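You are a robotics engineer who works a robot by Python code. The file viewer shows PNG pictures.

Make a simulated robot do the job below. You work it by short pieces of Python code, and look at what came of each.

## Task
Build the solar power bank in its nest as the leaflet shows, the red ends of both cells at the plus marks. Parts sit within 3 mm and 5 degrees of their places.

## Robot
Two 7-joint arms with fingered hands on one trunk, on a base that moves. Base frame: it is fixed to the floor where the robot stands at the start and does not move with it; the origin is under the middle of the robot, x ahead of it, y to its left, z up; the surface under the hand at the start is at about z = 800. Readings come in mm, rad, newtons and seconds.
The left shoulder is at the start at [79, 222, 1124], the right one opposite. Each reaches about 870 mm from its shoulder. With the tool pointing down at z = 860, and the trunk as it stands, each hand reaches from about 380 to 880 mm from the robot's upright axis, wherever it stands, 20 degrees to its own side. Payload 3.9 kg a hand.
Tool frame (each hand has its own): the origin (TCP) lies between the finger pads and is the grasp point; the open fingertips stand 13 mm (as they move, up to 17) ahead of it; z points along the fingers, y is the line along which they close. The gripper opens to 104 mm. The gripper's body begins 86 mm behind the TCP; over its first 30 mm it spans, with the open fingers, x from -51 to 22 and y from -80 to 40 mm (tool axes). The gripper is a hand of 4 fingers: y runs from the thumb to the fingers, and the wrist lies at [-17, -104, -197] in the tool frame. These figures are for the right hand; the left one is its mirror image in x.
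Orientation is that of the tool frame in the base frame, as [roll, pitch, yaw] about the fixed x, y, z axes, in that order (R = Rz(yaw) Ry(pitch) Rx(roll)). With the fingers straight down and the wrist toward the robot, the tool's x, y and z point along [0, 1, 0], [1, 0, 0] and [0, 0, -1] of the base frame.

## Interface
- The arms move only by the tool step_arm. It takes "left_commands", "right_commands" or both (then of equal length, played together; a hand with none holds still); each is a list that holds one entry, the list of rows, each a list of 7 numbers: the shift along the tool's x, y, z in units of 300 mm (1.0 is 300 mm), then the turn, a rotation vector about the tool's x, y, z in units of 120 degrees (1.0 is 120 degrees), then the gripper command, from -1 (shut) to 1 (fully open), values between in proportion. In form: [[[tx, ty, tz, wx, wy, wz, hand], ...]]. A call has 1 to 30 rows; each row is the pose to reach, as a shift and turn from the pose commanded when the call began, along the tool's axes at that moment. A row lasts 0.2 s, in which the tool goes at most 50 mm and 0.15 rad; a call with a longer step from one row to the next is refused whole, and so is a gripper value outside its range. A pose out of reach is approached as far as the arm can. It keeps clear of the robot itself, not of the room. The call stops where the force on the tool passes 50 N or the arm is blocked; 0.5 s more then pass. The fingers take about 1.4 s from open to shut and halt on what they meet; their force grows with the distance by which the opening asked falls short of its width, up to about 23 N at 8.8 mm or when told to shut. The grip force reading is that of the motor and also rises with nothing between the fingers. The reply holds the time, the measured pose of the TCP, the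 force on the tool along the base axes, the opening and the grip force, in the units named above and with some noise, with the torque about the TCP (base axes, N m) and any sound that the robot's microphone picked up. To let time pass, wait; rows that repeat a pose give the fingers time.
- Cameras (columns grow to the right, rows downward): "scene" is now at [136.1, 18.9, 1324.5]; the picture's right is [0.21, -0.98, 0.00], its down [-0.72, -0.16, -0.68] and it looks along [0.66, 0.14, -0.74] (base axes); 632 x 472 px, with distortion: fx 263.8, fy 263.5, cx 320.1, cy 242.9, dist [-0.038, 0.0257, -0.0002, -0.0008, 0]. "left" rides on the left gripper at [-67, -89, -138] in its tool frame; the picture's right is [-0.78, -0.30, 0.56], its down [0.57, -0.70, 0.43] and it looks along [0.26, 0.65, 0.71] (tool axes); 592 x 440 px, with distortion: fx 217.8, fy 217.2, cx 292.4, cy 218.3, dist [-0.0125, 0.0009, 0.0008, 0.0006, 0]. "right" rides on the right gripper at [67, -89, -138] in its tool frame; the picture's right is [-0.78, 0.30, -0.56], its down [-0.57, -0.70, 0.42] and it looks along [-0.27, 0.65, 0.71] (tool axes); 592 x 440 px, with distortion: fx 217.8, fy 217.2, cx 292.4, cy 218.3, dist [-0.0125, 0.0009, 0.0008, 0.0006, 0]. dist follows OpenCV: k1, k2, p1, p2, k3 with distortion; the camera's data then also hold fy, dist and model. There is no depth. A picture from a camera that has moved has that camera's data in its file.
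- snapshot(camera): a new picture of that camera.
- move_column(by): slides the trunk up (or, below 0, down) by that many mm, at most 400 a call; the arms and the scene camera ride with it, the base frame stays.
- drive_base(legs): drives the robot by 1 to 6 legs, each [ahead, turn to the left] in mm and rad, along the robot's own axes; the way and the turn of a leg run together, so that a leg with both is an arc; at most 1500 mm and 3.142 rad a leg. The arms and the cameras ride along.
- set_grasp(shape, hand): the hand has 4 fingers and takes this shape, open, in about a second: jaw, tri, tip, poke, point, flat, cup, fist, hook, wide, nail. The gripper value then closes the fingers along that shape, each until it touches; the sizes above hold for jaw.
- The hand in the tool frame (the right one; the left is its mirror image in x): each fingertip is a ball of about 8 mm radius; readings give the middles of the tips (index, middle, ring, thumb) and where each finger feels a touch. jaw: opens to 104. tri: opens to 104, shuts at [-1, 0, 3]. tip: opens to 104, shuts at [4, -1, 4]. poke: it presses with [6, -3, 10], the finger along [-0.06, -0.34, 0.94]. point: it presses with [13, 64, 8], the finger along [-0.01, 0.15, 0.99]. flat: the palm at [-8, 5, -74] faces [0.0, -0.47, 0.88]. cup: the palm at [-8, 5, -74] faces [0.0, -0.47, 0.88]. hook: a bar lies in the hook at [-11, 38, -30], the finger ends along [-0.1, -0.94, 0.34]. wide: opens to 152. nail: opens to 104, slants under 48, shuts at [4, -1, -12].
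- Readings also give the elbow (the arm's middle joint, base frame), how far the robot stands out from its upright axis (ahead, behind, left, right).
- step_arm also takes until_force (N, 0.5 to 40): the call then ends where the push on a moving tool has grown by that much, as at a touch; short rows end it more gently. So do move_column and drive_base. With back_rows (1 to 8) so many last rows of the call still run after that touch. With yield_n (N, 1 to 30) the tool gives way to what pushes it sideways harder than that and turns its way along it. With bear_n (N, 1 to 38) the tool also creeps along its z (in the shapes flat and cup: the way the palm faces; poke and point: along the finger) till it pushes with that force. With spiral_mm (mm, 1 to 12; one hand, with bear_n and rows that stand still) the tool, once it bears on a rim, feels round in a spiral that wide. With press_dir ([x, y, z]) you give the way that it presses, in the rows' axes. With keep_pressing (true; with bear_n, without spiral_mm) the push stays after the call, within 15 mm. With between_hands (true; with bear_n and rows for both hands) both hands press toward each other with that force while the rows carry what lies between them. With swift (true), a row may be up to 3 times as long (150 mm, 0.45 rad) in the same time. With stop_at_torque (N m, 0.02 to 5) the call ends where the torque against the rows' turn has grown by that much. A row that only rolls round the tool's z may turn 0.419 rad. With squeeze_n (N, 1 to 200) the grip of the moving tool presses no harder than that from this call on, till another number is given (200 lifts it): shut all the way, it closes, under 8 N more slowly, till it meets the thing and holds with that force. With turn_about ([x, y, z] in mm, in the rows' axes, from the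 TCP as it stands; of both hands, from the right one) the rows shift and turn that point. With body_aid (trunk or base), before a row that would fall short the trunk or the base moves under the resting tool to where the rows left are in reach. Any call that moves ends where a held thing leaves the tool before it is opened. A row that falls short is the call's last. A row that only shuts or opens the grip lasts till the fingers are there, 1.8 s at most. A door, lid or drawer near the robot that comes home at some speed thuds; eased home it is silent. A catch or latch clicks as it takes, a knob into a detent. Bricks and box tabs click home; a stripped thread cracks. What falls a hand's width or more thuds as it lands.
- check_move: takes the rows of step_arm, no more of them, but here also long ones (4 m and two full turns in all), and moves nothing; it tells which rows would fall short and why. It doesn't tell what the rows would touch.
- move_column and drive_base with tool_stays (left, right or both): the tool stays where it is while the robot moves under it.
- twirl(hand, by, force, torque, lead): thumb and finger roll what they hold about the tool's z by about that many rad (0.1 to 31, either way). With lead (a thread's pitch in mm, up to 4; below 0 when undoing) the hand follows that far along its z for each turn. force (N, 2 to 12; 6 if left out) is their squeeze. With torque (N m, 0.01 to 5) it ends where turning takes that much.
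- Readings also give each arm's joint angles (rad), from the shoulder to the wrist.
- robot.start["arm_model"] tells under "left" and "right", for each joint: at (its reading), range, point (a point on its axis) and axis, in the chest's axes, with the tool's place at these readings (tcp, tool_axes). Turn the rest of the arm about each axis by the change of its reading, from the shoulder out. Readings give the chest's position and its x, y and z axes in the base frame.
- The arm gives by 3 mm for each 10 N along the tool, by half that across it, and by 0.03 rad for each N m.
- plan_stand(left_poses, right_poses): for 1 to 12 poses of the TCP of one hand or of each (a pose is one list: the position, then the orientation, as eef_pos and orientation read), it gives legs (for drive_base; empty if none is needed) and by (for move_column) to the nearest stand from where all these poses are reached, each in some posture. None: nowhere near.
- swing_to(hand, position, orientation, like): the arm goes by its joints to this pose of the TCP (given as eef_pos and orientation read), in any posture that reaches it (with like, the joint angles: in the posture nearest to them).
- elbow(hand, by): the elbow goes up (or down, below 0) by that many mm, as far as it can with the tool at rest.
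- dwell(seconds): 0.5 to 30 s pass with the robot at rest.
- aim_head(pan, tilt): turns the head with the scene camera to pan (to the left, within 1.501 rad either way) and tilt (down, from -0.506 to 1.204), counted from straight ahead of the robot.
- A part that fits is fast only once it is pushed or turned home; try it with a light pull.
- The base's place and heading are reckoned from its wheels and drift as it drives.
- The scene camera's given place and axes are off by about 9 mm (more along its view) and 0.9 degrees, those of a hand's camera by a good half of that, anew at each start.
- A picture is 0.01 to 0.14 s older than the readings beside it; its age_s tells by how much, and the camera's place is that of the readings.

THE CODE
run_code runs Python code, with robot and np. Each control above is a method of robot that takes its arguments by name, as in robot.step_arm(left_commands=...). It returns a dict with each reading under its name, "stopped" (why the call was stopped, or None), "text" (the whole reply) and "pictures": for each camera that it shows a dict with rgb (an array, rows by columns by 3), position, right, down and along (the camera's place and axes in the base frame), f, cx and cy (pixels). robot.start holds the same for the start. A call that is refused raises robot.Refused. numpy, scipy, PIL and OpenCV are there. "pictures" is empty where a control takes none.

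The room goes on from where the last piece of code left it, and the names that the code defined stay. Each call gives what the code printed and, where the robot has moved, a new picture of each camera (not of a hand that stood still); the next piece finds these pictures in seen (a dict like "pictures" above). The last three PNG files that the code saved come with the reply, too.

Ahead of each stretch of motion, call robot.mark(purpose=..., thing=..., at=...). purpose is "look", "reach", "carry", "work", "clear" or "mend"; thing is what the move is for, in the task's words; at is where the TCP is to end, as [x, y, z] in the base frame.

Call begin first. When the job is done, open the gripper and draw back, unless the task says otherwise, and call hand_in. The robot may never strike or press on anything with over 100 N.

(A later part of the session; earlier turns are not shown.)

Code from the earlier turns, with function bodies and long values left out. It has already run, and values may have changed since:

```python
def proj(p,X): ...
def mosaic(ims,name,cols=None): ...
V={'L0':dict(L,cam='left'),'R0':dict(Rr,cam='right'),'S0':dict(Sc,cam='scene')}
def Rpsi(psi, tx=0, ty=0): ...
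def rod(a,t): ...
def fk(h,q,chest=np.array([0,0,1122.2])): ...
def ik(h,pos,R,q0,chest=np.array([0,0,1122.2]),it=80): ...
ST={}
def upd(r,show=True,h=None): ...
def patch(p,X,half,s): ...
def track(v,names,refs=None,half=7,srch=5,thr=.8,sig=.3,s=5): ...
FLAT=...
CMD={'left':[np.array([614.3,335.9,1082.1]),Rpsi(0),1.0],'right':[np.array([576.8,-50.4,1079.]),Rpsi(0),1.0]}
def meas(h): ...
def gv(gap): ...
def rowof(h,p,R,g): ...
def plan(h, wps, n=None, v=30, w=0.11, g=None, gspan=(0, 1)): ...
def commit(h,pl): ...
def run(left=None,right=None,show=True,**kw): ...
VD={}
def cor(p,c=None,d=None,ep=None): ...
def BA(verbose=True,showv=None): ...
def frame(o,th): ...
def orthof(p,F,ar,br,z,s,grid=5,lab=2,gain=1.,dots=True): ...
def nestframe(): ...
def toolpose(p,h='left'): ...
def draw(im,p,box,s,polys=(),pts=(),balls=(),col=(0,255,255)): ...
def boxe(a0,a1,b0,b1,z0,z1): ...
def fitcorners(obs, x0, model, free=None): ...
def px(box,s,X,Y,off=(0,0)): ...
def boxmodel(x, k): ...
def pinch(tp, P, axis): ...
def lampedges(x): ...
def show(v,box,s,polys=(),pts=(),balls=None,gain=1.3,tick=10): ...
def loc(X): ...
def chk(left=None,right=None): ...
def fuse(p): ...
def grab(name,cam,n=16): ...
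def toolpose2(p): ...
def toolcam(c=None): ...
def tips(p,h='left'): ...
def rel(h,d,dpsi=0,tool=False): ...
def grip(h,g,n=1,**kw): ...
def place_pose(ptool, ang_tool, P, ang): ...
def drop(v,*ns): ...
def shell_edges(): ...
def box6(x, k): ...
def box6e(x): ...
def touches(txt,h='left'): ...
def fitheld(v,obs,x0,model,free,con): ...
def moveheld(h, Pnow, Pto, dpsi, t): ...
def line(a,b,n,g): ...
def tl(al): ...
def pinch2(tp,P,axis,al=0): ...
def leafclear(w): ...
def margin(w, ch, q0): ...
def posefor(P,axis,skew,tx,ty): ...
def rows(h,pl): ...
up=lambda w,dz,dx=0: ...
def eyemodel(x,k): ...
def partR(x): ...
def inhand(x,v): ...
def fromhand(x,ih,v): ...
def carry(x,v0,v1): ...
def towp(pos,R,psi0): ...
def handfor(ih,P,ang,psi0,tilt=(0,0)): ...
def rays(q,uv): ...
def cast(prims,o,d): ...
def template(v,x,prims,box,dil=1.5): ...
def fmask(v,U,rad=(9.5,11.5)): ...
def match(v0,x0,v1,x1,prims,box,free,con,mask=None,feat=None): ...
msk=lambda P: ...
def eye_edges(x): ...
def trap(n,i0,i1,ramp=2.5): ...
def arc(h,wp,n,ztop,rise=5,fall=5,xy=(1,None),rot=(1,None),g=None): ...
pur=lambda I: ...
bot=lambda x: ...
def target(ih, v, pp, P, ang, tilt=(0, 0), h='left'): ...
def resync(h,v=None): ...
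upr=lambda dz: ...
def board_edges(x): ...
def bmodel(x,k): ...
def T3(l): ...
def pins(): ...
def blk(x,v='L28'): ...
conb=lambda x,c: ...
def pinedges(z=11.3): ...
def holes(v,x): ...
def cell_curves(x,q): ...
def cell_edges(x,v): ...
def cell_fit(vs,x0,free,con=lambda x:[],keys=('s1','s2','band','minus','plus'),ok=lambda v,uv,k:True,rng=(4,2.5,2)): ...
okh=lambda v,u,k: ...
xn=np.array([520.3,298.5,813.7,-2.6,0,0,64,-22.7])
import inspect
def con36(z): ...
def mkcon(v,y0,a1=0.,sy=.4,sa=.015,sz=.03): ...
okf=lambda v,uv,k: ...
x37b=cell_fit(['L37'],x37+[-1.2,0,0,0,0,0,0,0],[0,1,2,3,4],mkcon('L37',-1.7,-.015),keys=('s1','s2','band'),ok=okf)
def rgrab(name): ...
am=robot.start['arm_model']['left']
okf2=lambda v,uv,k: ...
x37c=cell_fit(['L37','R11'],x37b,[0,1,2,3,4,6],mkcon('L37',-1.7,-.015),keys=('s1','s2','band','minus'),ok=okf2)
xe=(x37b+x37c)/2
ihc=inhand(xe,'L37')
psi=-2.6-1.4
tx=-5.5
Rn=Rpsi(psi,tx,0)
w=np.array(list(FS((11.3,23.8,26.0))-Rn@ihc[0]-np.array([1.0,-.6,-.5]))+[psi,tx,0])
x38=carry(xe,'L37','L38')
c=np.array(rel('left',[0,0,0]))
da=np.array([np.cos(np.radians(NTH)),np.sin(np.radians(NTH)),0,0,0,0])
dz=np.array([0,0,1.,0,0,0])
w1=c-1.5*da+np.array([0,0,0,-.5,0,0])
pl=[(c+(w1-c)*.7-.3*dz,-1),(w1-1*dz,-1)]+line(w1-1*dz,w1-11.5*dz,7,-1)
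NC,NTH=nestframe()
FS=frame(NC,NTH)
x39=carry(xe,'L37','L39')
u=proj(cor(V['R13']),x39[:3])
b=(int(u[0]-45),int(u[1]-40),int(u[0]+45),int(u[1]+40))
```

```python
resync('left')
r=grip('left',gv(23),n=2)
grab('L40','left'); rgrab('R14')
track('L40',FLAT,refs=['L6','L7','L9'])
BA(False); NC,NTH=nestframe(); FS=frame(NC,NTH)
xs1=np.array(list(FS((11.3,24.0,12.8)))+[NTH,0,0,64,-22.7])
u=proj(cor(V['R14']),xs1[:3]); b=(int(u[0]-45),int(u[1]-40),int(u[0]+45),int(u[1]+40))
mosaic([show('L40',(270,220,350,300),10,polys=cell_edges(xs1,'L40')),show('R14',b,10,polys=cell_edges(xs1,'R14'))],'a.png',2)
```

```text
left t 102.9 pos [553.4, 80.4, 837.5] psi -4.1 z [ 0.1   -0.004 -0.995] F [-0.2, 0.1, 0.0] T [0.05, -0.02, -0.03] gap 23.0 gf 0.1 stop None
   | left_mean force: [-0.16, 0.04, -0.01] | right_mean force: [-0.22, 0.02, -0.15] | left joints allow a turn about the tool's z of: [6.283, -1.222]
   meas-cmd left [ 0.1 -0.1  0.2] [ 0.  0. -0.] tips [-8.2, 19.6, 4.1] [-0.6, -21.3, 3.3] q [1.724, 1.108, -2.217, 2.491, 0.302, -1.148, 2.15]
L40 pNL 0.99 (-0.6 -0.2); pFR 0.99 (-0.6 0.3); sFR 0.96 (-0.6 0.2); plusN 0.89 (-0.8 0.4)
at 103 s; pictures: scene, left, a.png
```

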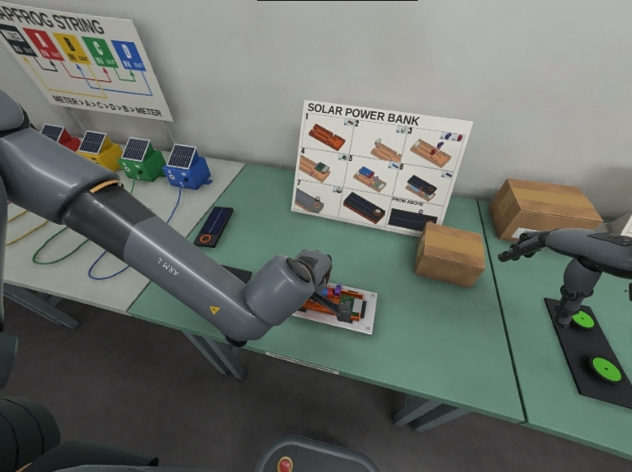

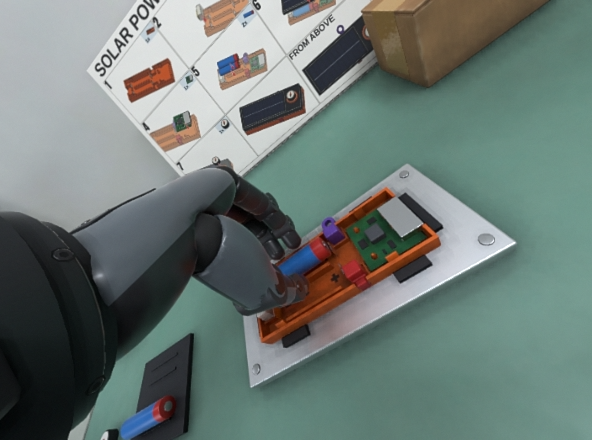

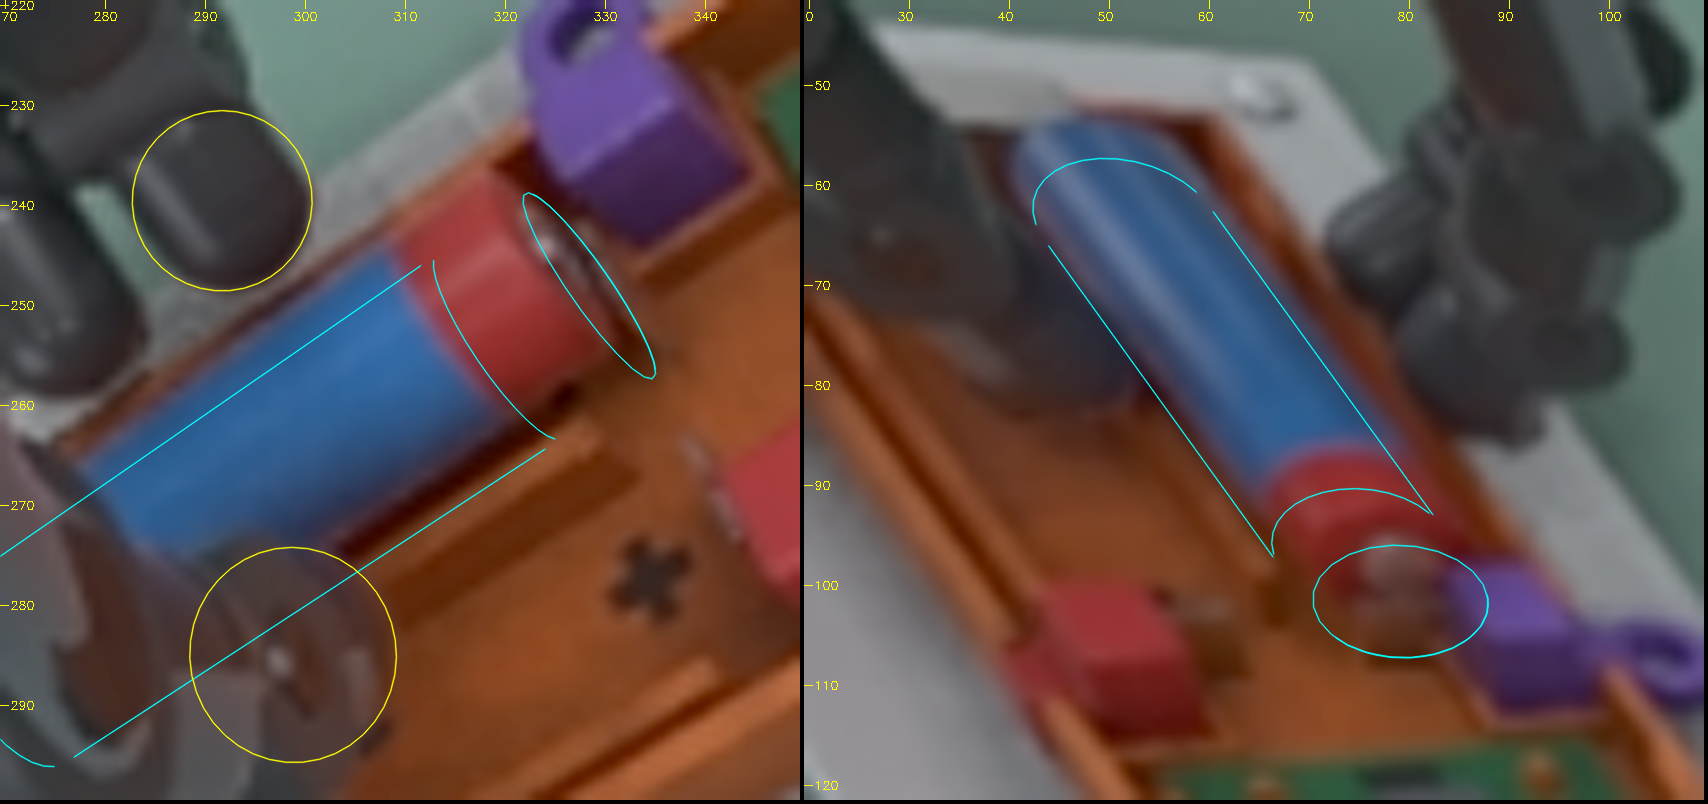

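```python
okf3=lambda v,uv,k: ((k=='band') or (k=='s1' and uv[0]>279) or (k=='s2' and uv[0]>302)) if v[0]=='L' else (k in('band','minus','s1','s2'))
x40=cell_fit(['L40','R14'],x39,[0,1,2,3,4,6],keys=('s1','s2','band','minus'),ok=okf3)
print(np.round(loc(x40[:3]),2))
u=proj(cor(V['R14']),x40[:3]); b=(int(u[0]-45),int(u[1]-40),int(u[0]+45),int(u[1]+40))
ims=[show('L40',(270,220,350,300),10,polys=cell_edges(x40,'L40')),show('R14',b,10,polys=cell_edges(x40,'R14'))]
mosaic(ims,'a.png',2)
mosaic([show('L40',(305,228,355,288),16,balls=[],gain=1.8),show('R14',(40,80,100,125),16,balls=[],gain=1.8)],'b.png',2)
```

```text
cell [553.71  80.44 827.8   -3.34  -1.71   3.26  69.18 -22.7 ] L40.s1:8/0.3 L40.s2:3/0.3 L40.band:10/-0.0 R14.s1:24/0.2 R14.s2:23/0.0 R14.band:8/0.1 R14.minus:15/-0.2
[11.67 24.11 17.38]
at 103 s; pictures: a.png, b.png
```

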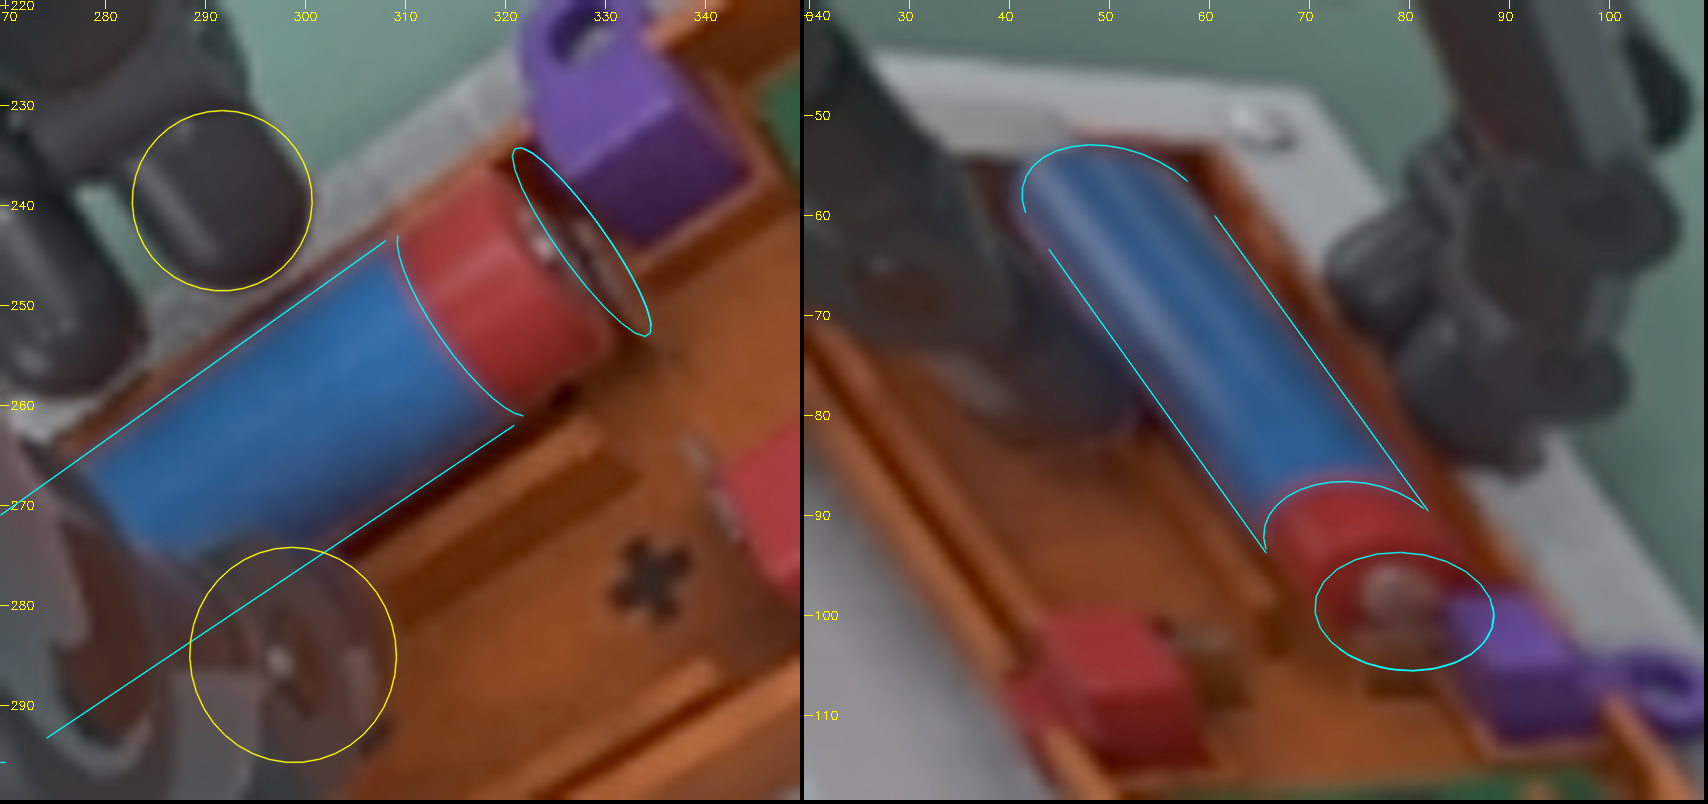

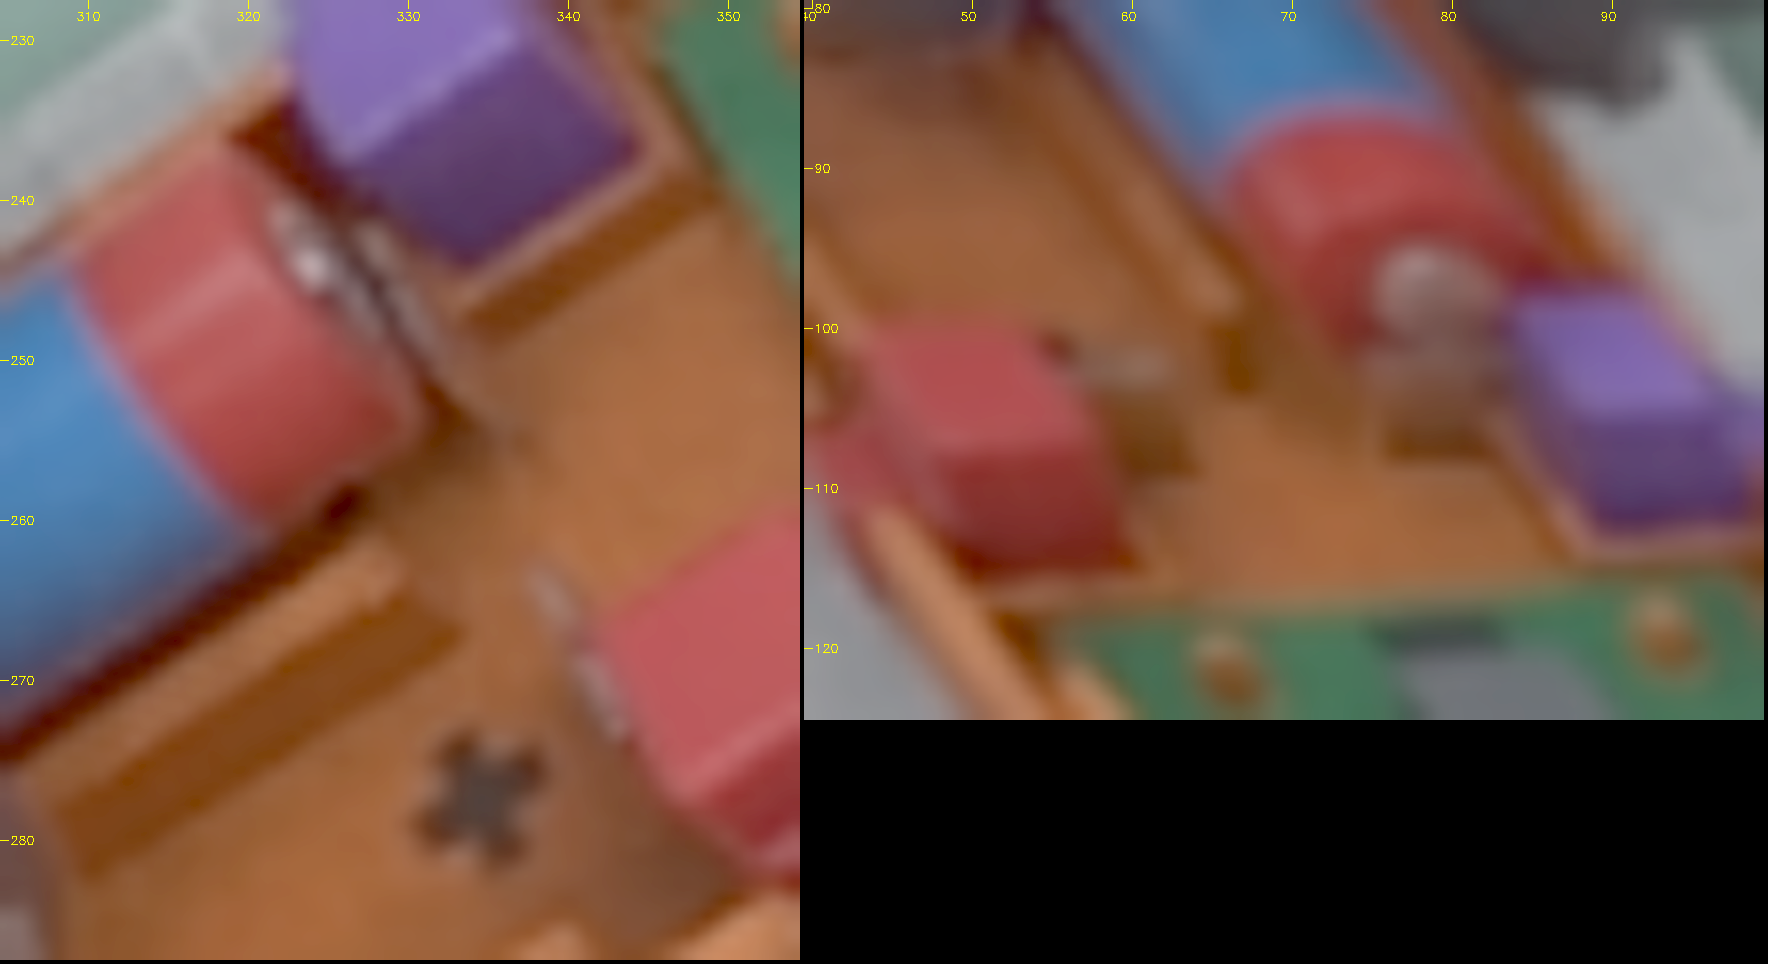

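```python
Pc=FS((11.5,24.0,17.6))
# tips shut: groove centre at tool (1,-0.5), tip centres at tool z 3.5, 15.1 above the axis
wtop=np.array(list(Pc+[0,0,15.1+3.5]-Rpsi(-2.6)@np.array([0.5,-.5,0])-np.array([1.0,-.6,0]))+[-2.6,0,0]); print(wtop, rel('left',[0,0,0]))
robot.mark(purpose='work',thing='press the first cell home',at=list(wtop[:3]-[0,0,4.8]))
c=np.array(rel('left',[0,0,0])); g0=CMD['left'][2]
wa=up(wtop,3.5)
pl=[(c+(wa-c)*np.array([.2,.2,.35,.2,.2,.2]),g0),(c+(wa-c)*np.array([.6,.6,.8,.6,.6,.6]),g0),(wa,g0),(wa,-1)]
r=run(pl,squeeze_n=200)
print(r['left_fingertips'])
if not r['stopped']:
    r=run([(wa,-1)]*8,bear_n=14)
    print(r['left_fingertips'])
grab('L41','left'); rgrab('R15')
u=proj(cor(V['R15']),xs1[:3]); b=(int(u[0]-45),int(u[1]-40),int(u[0]+45),int(u[1]+40))
mosaic([show('L41',(270,220,350,300),10,polys=cell_edges(xs1,'L41')),show('R15',b,10,polys=cell_edges(xs1,'R15'))],'a.png',2)
```

```text
[553.01781353  80.41123918 846.62055994  -2.6          0.           0.        ] (np.float64(553.3), np.float64(80.5), np.float64(837.3), np.float64(-4.122279115552521), np.float64(-5.763517187235419), np.float64(0.17217756505050608))
left t 105.2 pos [552.5, 80.8, 851.4] psi -2.9 z [-0.003  0.    -1.   ] F [-0.2, -0.8, -0.1] T [-0.01, 0.02, 0.03] gap 0.1 gf 22.4 stop None
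   | left joints allow a turn about the tool's z of: [1.047, -1.222]
   meas-cmd left [-0.5  0.4  1.3] [ 0.01  0.15 -0.31] tips [-6.5, 3.2, 4.1] [-0.1, -5.2, 3.3] q [1.794, 1.138, -2.168, 2.499, 0.527, -1.082, 2.058]
[[-6.5, 3.2, 4.1], [10.4, 1.8, 3.0], [30.9, -7.5, -55.2], [-0.1, -5.2, 3.3]]
left t 107.0 pos [553.7, 80.1, 841.4] psi -3.0 z [ 0.006  0.001 -1.   ] F [2.3, 2.2, 15.9] T [0.17, 0.01, 0.01] gap 0.1 gf 5.3 stop None
   | left_mean force: [1.03, 0.56, 8.56] | right_mean force: [0.06, 0.1, 0.08] | left joints allow a turn about the tool's z of: [6.283, -1.222] | heard: snap
   meas-cmd left [0. 0. 0.] [ 0.04 -0.32 -0.37] tips [-7.2, 2.4, 4.0] [0.6, -7.6, 2.5] q [1.761, 1.119, -2.169, 2.477, 0.489, -1.087, 2.072]
[[-7.2, 2.4, 4.0], [10.8, -0.8, 1.8], [29.9, -5.4, -57.8], [0.6, -7.6, 2.5]]
at 107 s; pictures: scene, left, a.png
```

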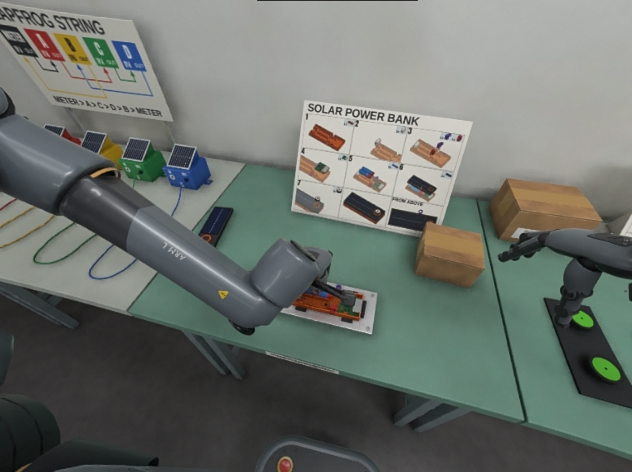

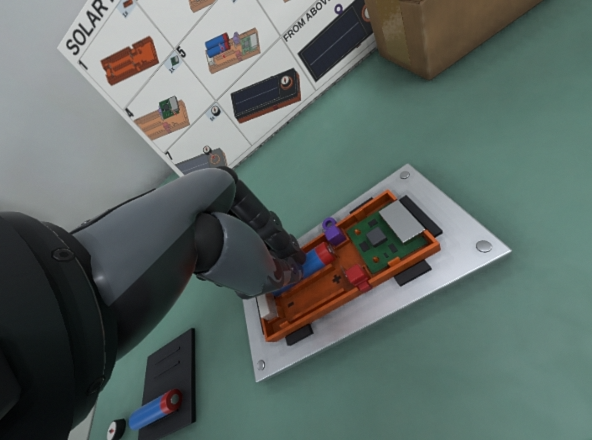

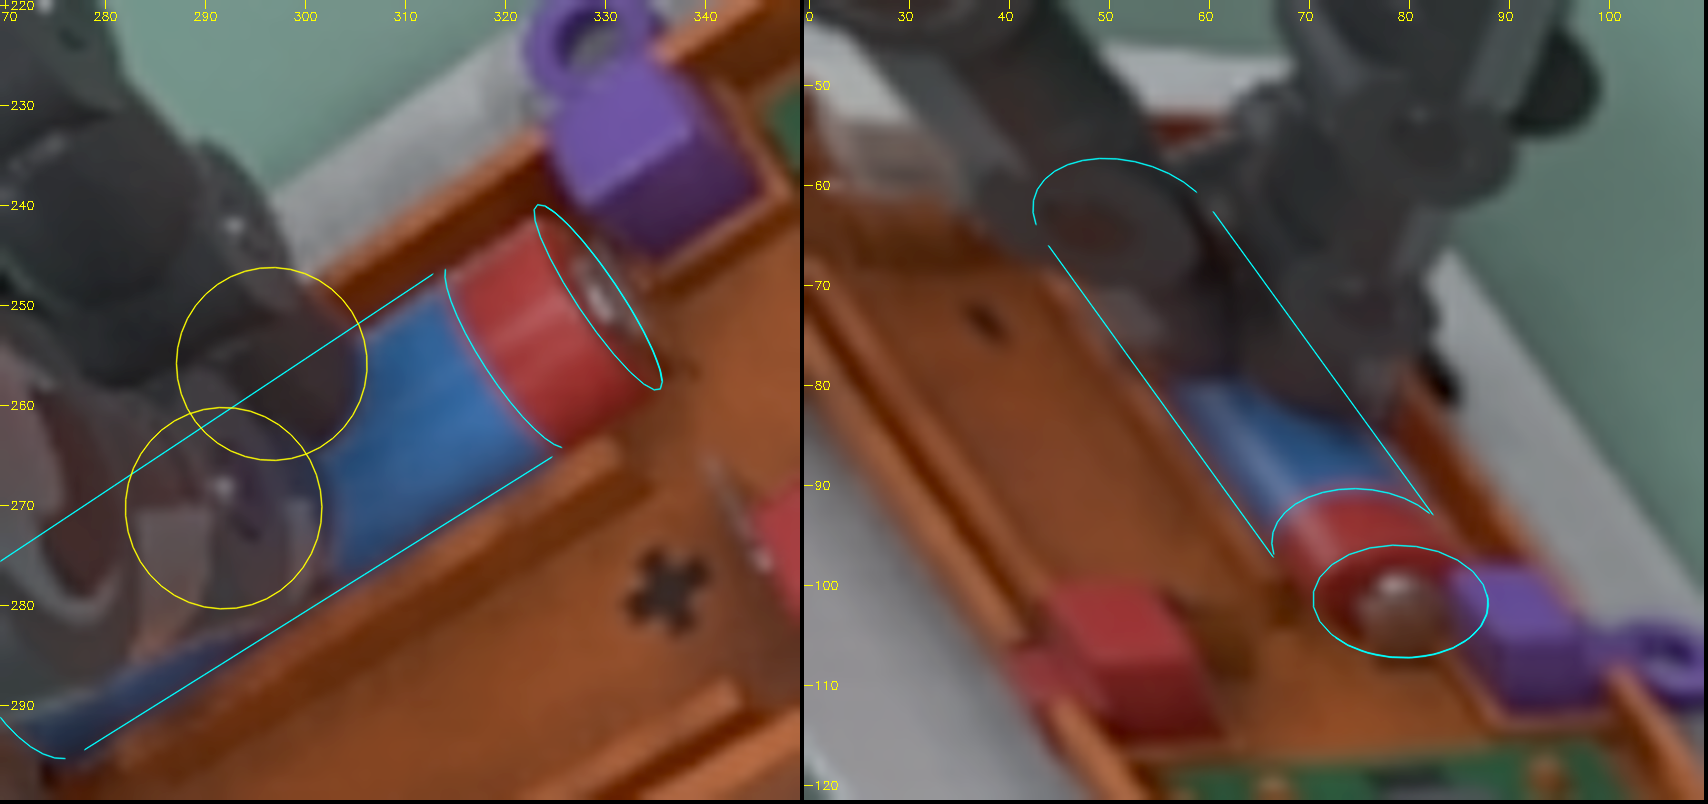

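```python
print(ST['chest position'])
q0=np.array(ST['left_joint angles'])
for chz in (1122,1160,1190):
    for nm,w in dict(near_hover=list(FS((-12,24,42)))+[-2.6,-10,0],near=list(FS((-12,24,28)))+[-2.6,-10,0],pick=[520,298,823,-2.6,-5,0],pickh=[520,298,860,-2.6,-5,0],lidp=[705,411,815,-83.5,0,0],lidh=list(FS((0,0,50)))+[-2.6,0,0],comp=[530,391,805,-90,0,0],comph=list(FS((0,-50,45)))+[0,0,0]).items():
        print(chz,nm,margin(np.array(w),np.array([109.1,0.7,chz]),q0))
```

```text
[107.1, -0.8, 1123.7]
1122 near_hover (np.float64(-0.05818489178267547), array([ 2.20654627,  0.80307721, -2.62381489,  2.57145489,  0.23559667, -1.08241572,  2.66894735]))
1122 near (np.float64(-0.032505560927221025), array([ 2.12141733,  0.80653346, -2.59813556,  2.54577556,  0.20868519, -1.12395483,  2.65025848]))
1122 pick (np.float64(0.009829914678667652), array([ 1.6666502 ,  2.02267168, -2.55580009,  2.50344009, -0.07216934, -0.59059175,  1.66158701]))
1122 pickh (np.float64(-0.09355143967626185), array([ 1.89441122,  2.19872115, -2.65918144,  2.60682144,  0.21733373, -0.66746929,  1.30514803]))
1122 lidp (np.float64(0.6954285016491768), array([ 1.22306937,  1.16895498, -1.8702015 ,  0.75636865, -0.30601614,  1.3117015 ,  1.11908497]))
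1122 lidh (np.float64(0.02107561244352809), array([ 2.32788196,  0.7599192 , -2.54455439,  2.49219439,  0.5544421 , -0.7961984 ,  2.53140783]))
1122 comp (np.float64(0.8765730549587119), array([ 0.44347089,  1.68905695, -1.00274524,  1.57009987, -0.68182077,  1.13055695,  1.19582636]))
1122 comph (np.float64(0.18112062062098033), array([ 0.62850905,  0.59473902, -1.11029634,  2.33214938,  0.1988417 , -1.82600938,  1.39620003]))
1160 near_hover (np.float64(0.01635596049321184), array([ 1.97320106,  0.81681701, -2.54927404,  2.49691404,  0.16106493, -1.18675348,  2.60778556]))
1160 near (np.float64(0.0471489340602999), array([ 1.86066632,  0.84517064, -2.49896965,  2.46612107,  0.12772285, -1.22718104,  2.5506489 ]))
1160 pick (np.float64(0.1198126652545619), array([ 1.47046224,  1.87225251, -2.44581733,  2.39345733, -0.29276544, -0.58680232,  1.94584314]))
1160 pickh (np.float64(0.012748088818279423), array([ 1.66104633,  2.0183728 , -2.55288191,  2.50052191, -0.07915898, -0.58972708,  1.67037045]))
1160 lidp (np.float64(0.6394495667922975), array([ 1.17233168,  1.09128725, -1.92618043,  0.67435957, -0.22278476,  1.29169594,  1.05285658]))
1160 lidh (np.float64(0.07740623040407256), array([ 2.12327171,  0.76341643, -2.48822377,  2.43586377,  0.46825171, -0.90601847,  2.51618405]))
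1160 comp (np.float64(0.9352757456048562), array([ 0.52555769,  1.63035425, -1.16235793,  1.52181175, -0.66426139,  1.07185425,  1.13419921]))
1160 comph (np.float64(0.2205554904975257), array([ 0.67321   ,  0.67550969, -1.23747261,  2.29271451,  0.19782384, -1.70876497,  1.51014758]))
1190 near_hover (np.float64(0.08481638571511924), array([ 1.55993767,  0.97069494, -2.29531034,  2.42845361,  0.05164097, -1.30604604,  2.32872409]))
1190 near (np.float64(0.12222417766125486), array([ 1.39221967,  0.99974756, -2.18398947,  2.39104582, -0.00086652, -1.32896082,  2.23375966]))
1190 pick (np.float64(0.20440840451458425), array([ 1.33252758,  1.76876931, -2.3612216 ,  2.3088616 , -0.40644564, -0.60778065,  2.09951977]))
1190 pickh (np.float64(0.0998106564031463), array([ 1.50438121,  1.89816487, -2.46581934,  2.41345934, -0.25908557, -0.58396628,  1.90134828]))
1190 lidp (np.float64(0.5495255988298433), array([ 1.13915412,  1.01167283, -2.0161044 ,  0.5844356 , -0.10954295,  1.28883422,  0.99092472]))
1190 lidh (np.float64(0.13147548138037182), array([ 1.95489465,  0.77150686, -2.43415452,  2.38179452,  0.40631927, -0.98382377,  2.47900608]))
1190 comp (np.float64(0.9840401892429534), array([ 0.60116549,  1.58158981, -1.30729608,  1.47641917, -0.62597584,  1.02308981,  1.07317874]))
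1190 comph (np.float64(0.25971616132708053), array([ 0.74942205,  0.72930565, -1.36809599,  2.25355384,  0.20541746, -1.61477922,  1.62440202]))
at 107 s; pictures: none, as the robot has not moved
```

```python
def crop(v,P,r=40,s=8,**k):
    u=proj(cor(V[v]),P); b=(int(u[0]-r),int(u[1]-r),int(u[0]+r),int(u[1]+r)); return show(v,b,s,balls=[],**k)
P=FS((0,-50,6))
mosaic([crop('L7',P,55,8,gain=1.6),crop('L41',P,55,8,gain=1.6),crop('R3',P,40,11,gain=1.6),crop('R15',P,40,11,gain=1.6)],'a.png',2)
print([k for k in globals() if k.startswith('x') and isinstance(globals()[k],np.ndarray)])
for k in globals().copy():
    if k.startswith('x') and isinstance(globals()[k],np.ndarray) and globals()[k].ndim==1 and 6<=len(globals()[k])<=14: print(k,np.round(loc(globals()[k][:3]),1),np.round(globals()[k][2:],1))
```

```text
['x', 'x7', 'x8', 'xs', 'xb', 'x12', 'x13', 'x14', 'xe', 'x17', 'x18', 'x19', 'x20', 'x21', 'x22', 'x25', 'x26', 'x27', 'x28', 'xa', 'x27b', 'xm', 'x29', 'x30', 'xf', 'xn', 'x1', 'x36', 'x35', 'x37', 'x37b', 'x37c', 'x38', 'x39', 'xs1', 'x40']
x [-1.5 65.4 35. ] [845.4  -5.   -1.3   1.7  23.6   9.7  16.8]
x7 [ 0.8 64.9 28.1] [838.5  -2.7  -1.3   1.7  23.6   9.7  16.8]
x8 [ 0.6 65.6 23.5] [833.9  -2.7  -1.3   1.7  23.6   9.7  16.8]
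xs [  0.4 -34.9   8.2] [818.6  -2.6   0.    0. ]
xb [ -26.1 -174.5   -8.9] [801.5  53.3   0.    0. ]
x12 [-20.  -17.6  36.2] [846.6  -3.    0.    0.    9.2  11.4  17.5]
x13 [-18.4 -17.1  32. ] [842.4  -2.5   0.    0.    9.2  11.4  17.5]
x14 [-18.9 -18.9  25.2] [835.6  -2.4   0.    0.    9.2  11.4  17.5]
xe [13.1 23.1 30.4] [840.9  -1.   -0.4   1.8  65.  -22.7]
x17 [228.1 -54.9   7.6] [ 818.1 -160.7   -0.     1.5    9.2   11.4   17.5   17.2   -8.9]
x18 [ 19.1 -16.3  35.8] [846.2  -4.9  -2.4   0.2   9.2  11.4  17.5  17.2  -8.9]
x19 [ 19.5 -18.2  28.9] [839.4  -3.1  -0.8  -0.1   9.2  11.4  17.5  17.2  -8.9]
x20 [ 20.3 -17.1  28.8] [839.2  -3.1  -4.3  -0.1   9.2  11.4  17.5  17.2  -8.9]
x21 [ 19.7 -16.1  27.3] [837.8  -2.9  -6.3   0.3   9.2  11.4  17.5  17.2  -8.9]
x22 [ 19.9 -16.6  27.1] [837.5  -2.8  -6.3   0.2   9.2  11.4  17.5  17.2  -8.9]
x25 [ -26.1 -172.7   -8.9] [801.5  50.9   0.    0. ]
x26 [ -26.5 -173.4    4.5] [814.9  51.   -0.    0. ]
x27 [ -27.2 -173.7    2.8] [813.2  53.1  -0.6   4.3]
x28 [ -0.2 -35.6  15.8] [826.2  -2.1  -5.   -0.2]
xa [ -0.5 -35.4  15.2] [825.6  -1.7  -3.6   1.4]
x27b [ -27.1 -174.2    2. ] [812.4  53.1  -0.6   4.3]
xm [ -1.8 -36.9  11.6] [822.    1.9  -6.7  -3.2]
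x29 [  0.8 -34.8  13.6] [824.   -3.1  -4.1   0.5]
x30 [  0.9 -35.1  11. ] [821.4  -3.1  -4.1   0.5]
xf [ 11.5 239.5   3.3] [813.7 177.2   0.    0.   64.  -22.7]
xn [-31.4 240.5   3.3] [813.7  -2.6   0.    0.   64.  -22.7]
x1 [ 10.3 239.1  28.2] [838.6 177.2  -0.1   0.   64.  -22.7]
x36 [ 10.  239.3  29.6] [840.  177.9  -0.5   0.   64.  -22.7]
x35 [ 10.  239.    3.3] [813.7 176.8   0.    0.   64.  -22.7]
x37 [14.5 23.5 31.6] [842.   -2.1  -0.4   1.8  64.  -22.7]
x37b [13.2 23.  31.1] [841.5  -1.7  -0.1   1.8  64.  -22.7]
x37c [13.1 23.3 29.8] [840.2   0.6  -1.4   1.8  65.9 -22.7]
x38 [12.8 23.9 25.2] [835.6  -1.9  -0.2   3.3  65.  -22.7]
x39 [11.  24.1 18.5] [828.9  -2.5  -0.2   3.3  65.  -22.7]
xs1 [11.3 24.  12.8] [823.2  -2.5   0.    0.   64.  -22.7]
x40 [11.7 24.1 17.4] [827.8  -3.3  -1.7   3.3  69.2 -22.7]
at 107 s; pictures: a.png
```

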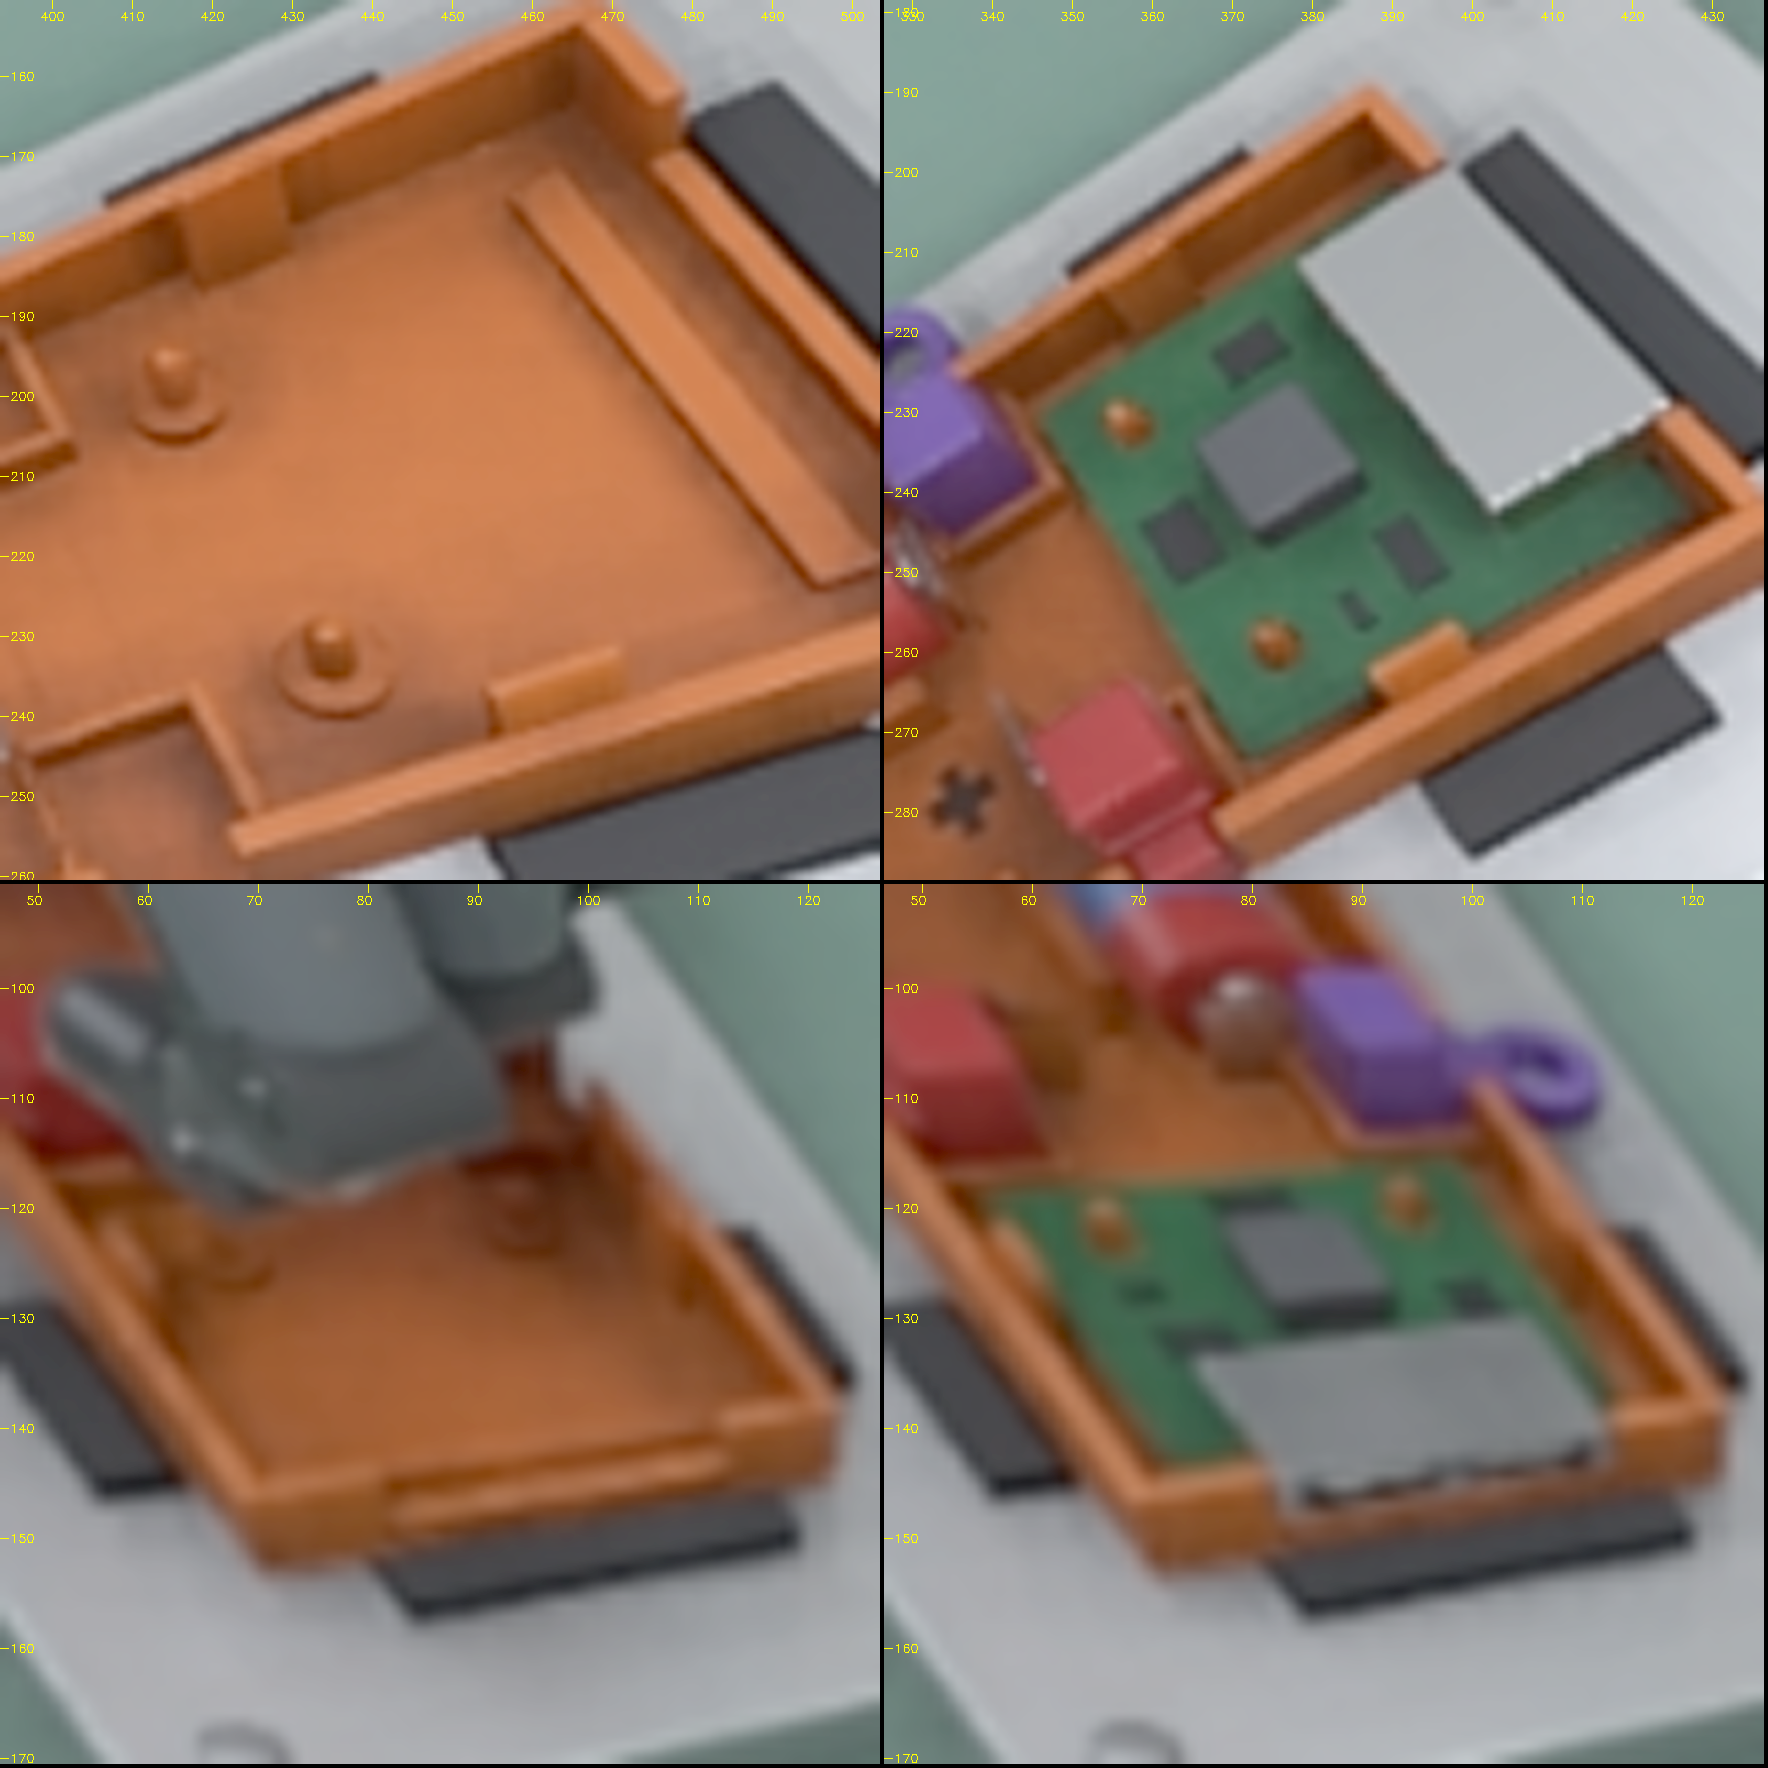

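```python
robot.mark(purpose='clear',thing='first cell',at=[553.7,80.1,906])
r=robot.move_column(by=65,tool_stays='right'); upd(r)
print(r['chest position'])
grab('L42','left'); grab('R16','right')
track('L42',FLAT,refs=['L6','L7','L9'])
track('R16',FLAT,refs=['R3'])
BA(True,showv=['L42','R16']); NC,NTH=nestframe(); FS=frame(NC,NTH); print(NC,NTH)
resync('left')
u=proj(cor(V['L42']),xn[:3]); print(u)
x42=cell_fit(['L42','R16'],xs1,[0,1,2,3,4],keys=('s1','s2','band'),ok=lambda v,uv,k:True); print(np.round(loc(x42[:3]),2))
mosaic([crop('L42',xs1[:3],60,7,polys=cell_edges(x42,'L42')),crop('R16',xs1[:3],45,9,polys=cell_edges(x42,'R16')),crop('L42',xn[:3],45,9,polys=cell_edges(xn,'L42'))],'a.png',2)
```

```text
left t 108.7 pos [552.9, 79.0, 899.5] psi -2.9 z [-0.004 -0.001 -1.   ] F [-0.5, -0.7, 0.1] T [0.0, 0.0, 0.0] gap 0.1 gf 15.7 stop None
right t 108.7 pos [544.8, -270.4, 980.0] psi 20.1 z [ 0.001  0.001 -1.   ] F [-0.9, -1.1, -0.3] T [0.0, -0.05, -0.02] gap 103.7 gf 0.0 stop None
[109.8, -0.4, 1186.8]
L42 pNL 0.99 (-0.5 -0.7); pFR 0.99 (-0.9 -0.1); sFR 0.88 (-0.8 -0.3); plusN 0.89 (-0.9 -0.4); minN 0.93 (-1.2 -0.2)
R16 pFR 1.00 (-1.0 -0.6); pNR 1.00 (-1.5 -1.3); sFR 0.97 (-0.3 0.6); sNR 0.96 (0.1 -0.5)
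left [ 0.52 -0.79 -5.95] [ 0.05  0.39 -0.69] sd [0.36 0.28 0.42] [0.04 0.04 0.03]
right [-0.02  2.49  1.56] [ 0.07 -0.2  -0.5 ] sd [0.81 0.74 0.82] [0.1  0.13 0.07]
scene [ 3.4  -5.09  4.53] [-0.58  0.75 -0.11] sd [1.45 1.61 0.87] [0.15 0.13 0.08]
L42 rms 0.18 d [0.5 0.2 0.3] [ 0.02 -0.04  0.  ] {}
R16 rms 0.49 d [0.2 0.1 0.1] [ 0.02 -0.02 -0.02] {'pNR': [0.4, -0.8]}
[540.96409413  56.84992122 810.39404267] -2.545473389605106
[202.19901671 398.28565065]
cell [552.88  80.82 824.32  -0.69   2.11   0.    64.   -22.7 ] L42.s1:26/0.1 L42.s2:27/0.0 L42.band:11/0.0 R16.s1:24/-0.2 R16.s2:23/-0.1 R16.band:8/-0.1
[10.84 24.48 13.93]
at 110 s; pictures: scene, left, a.png
```

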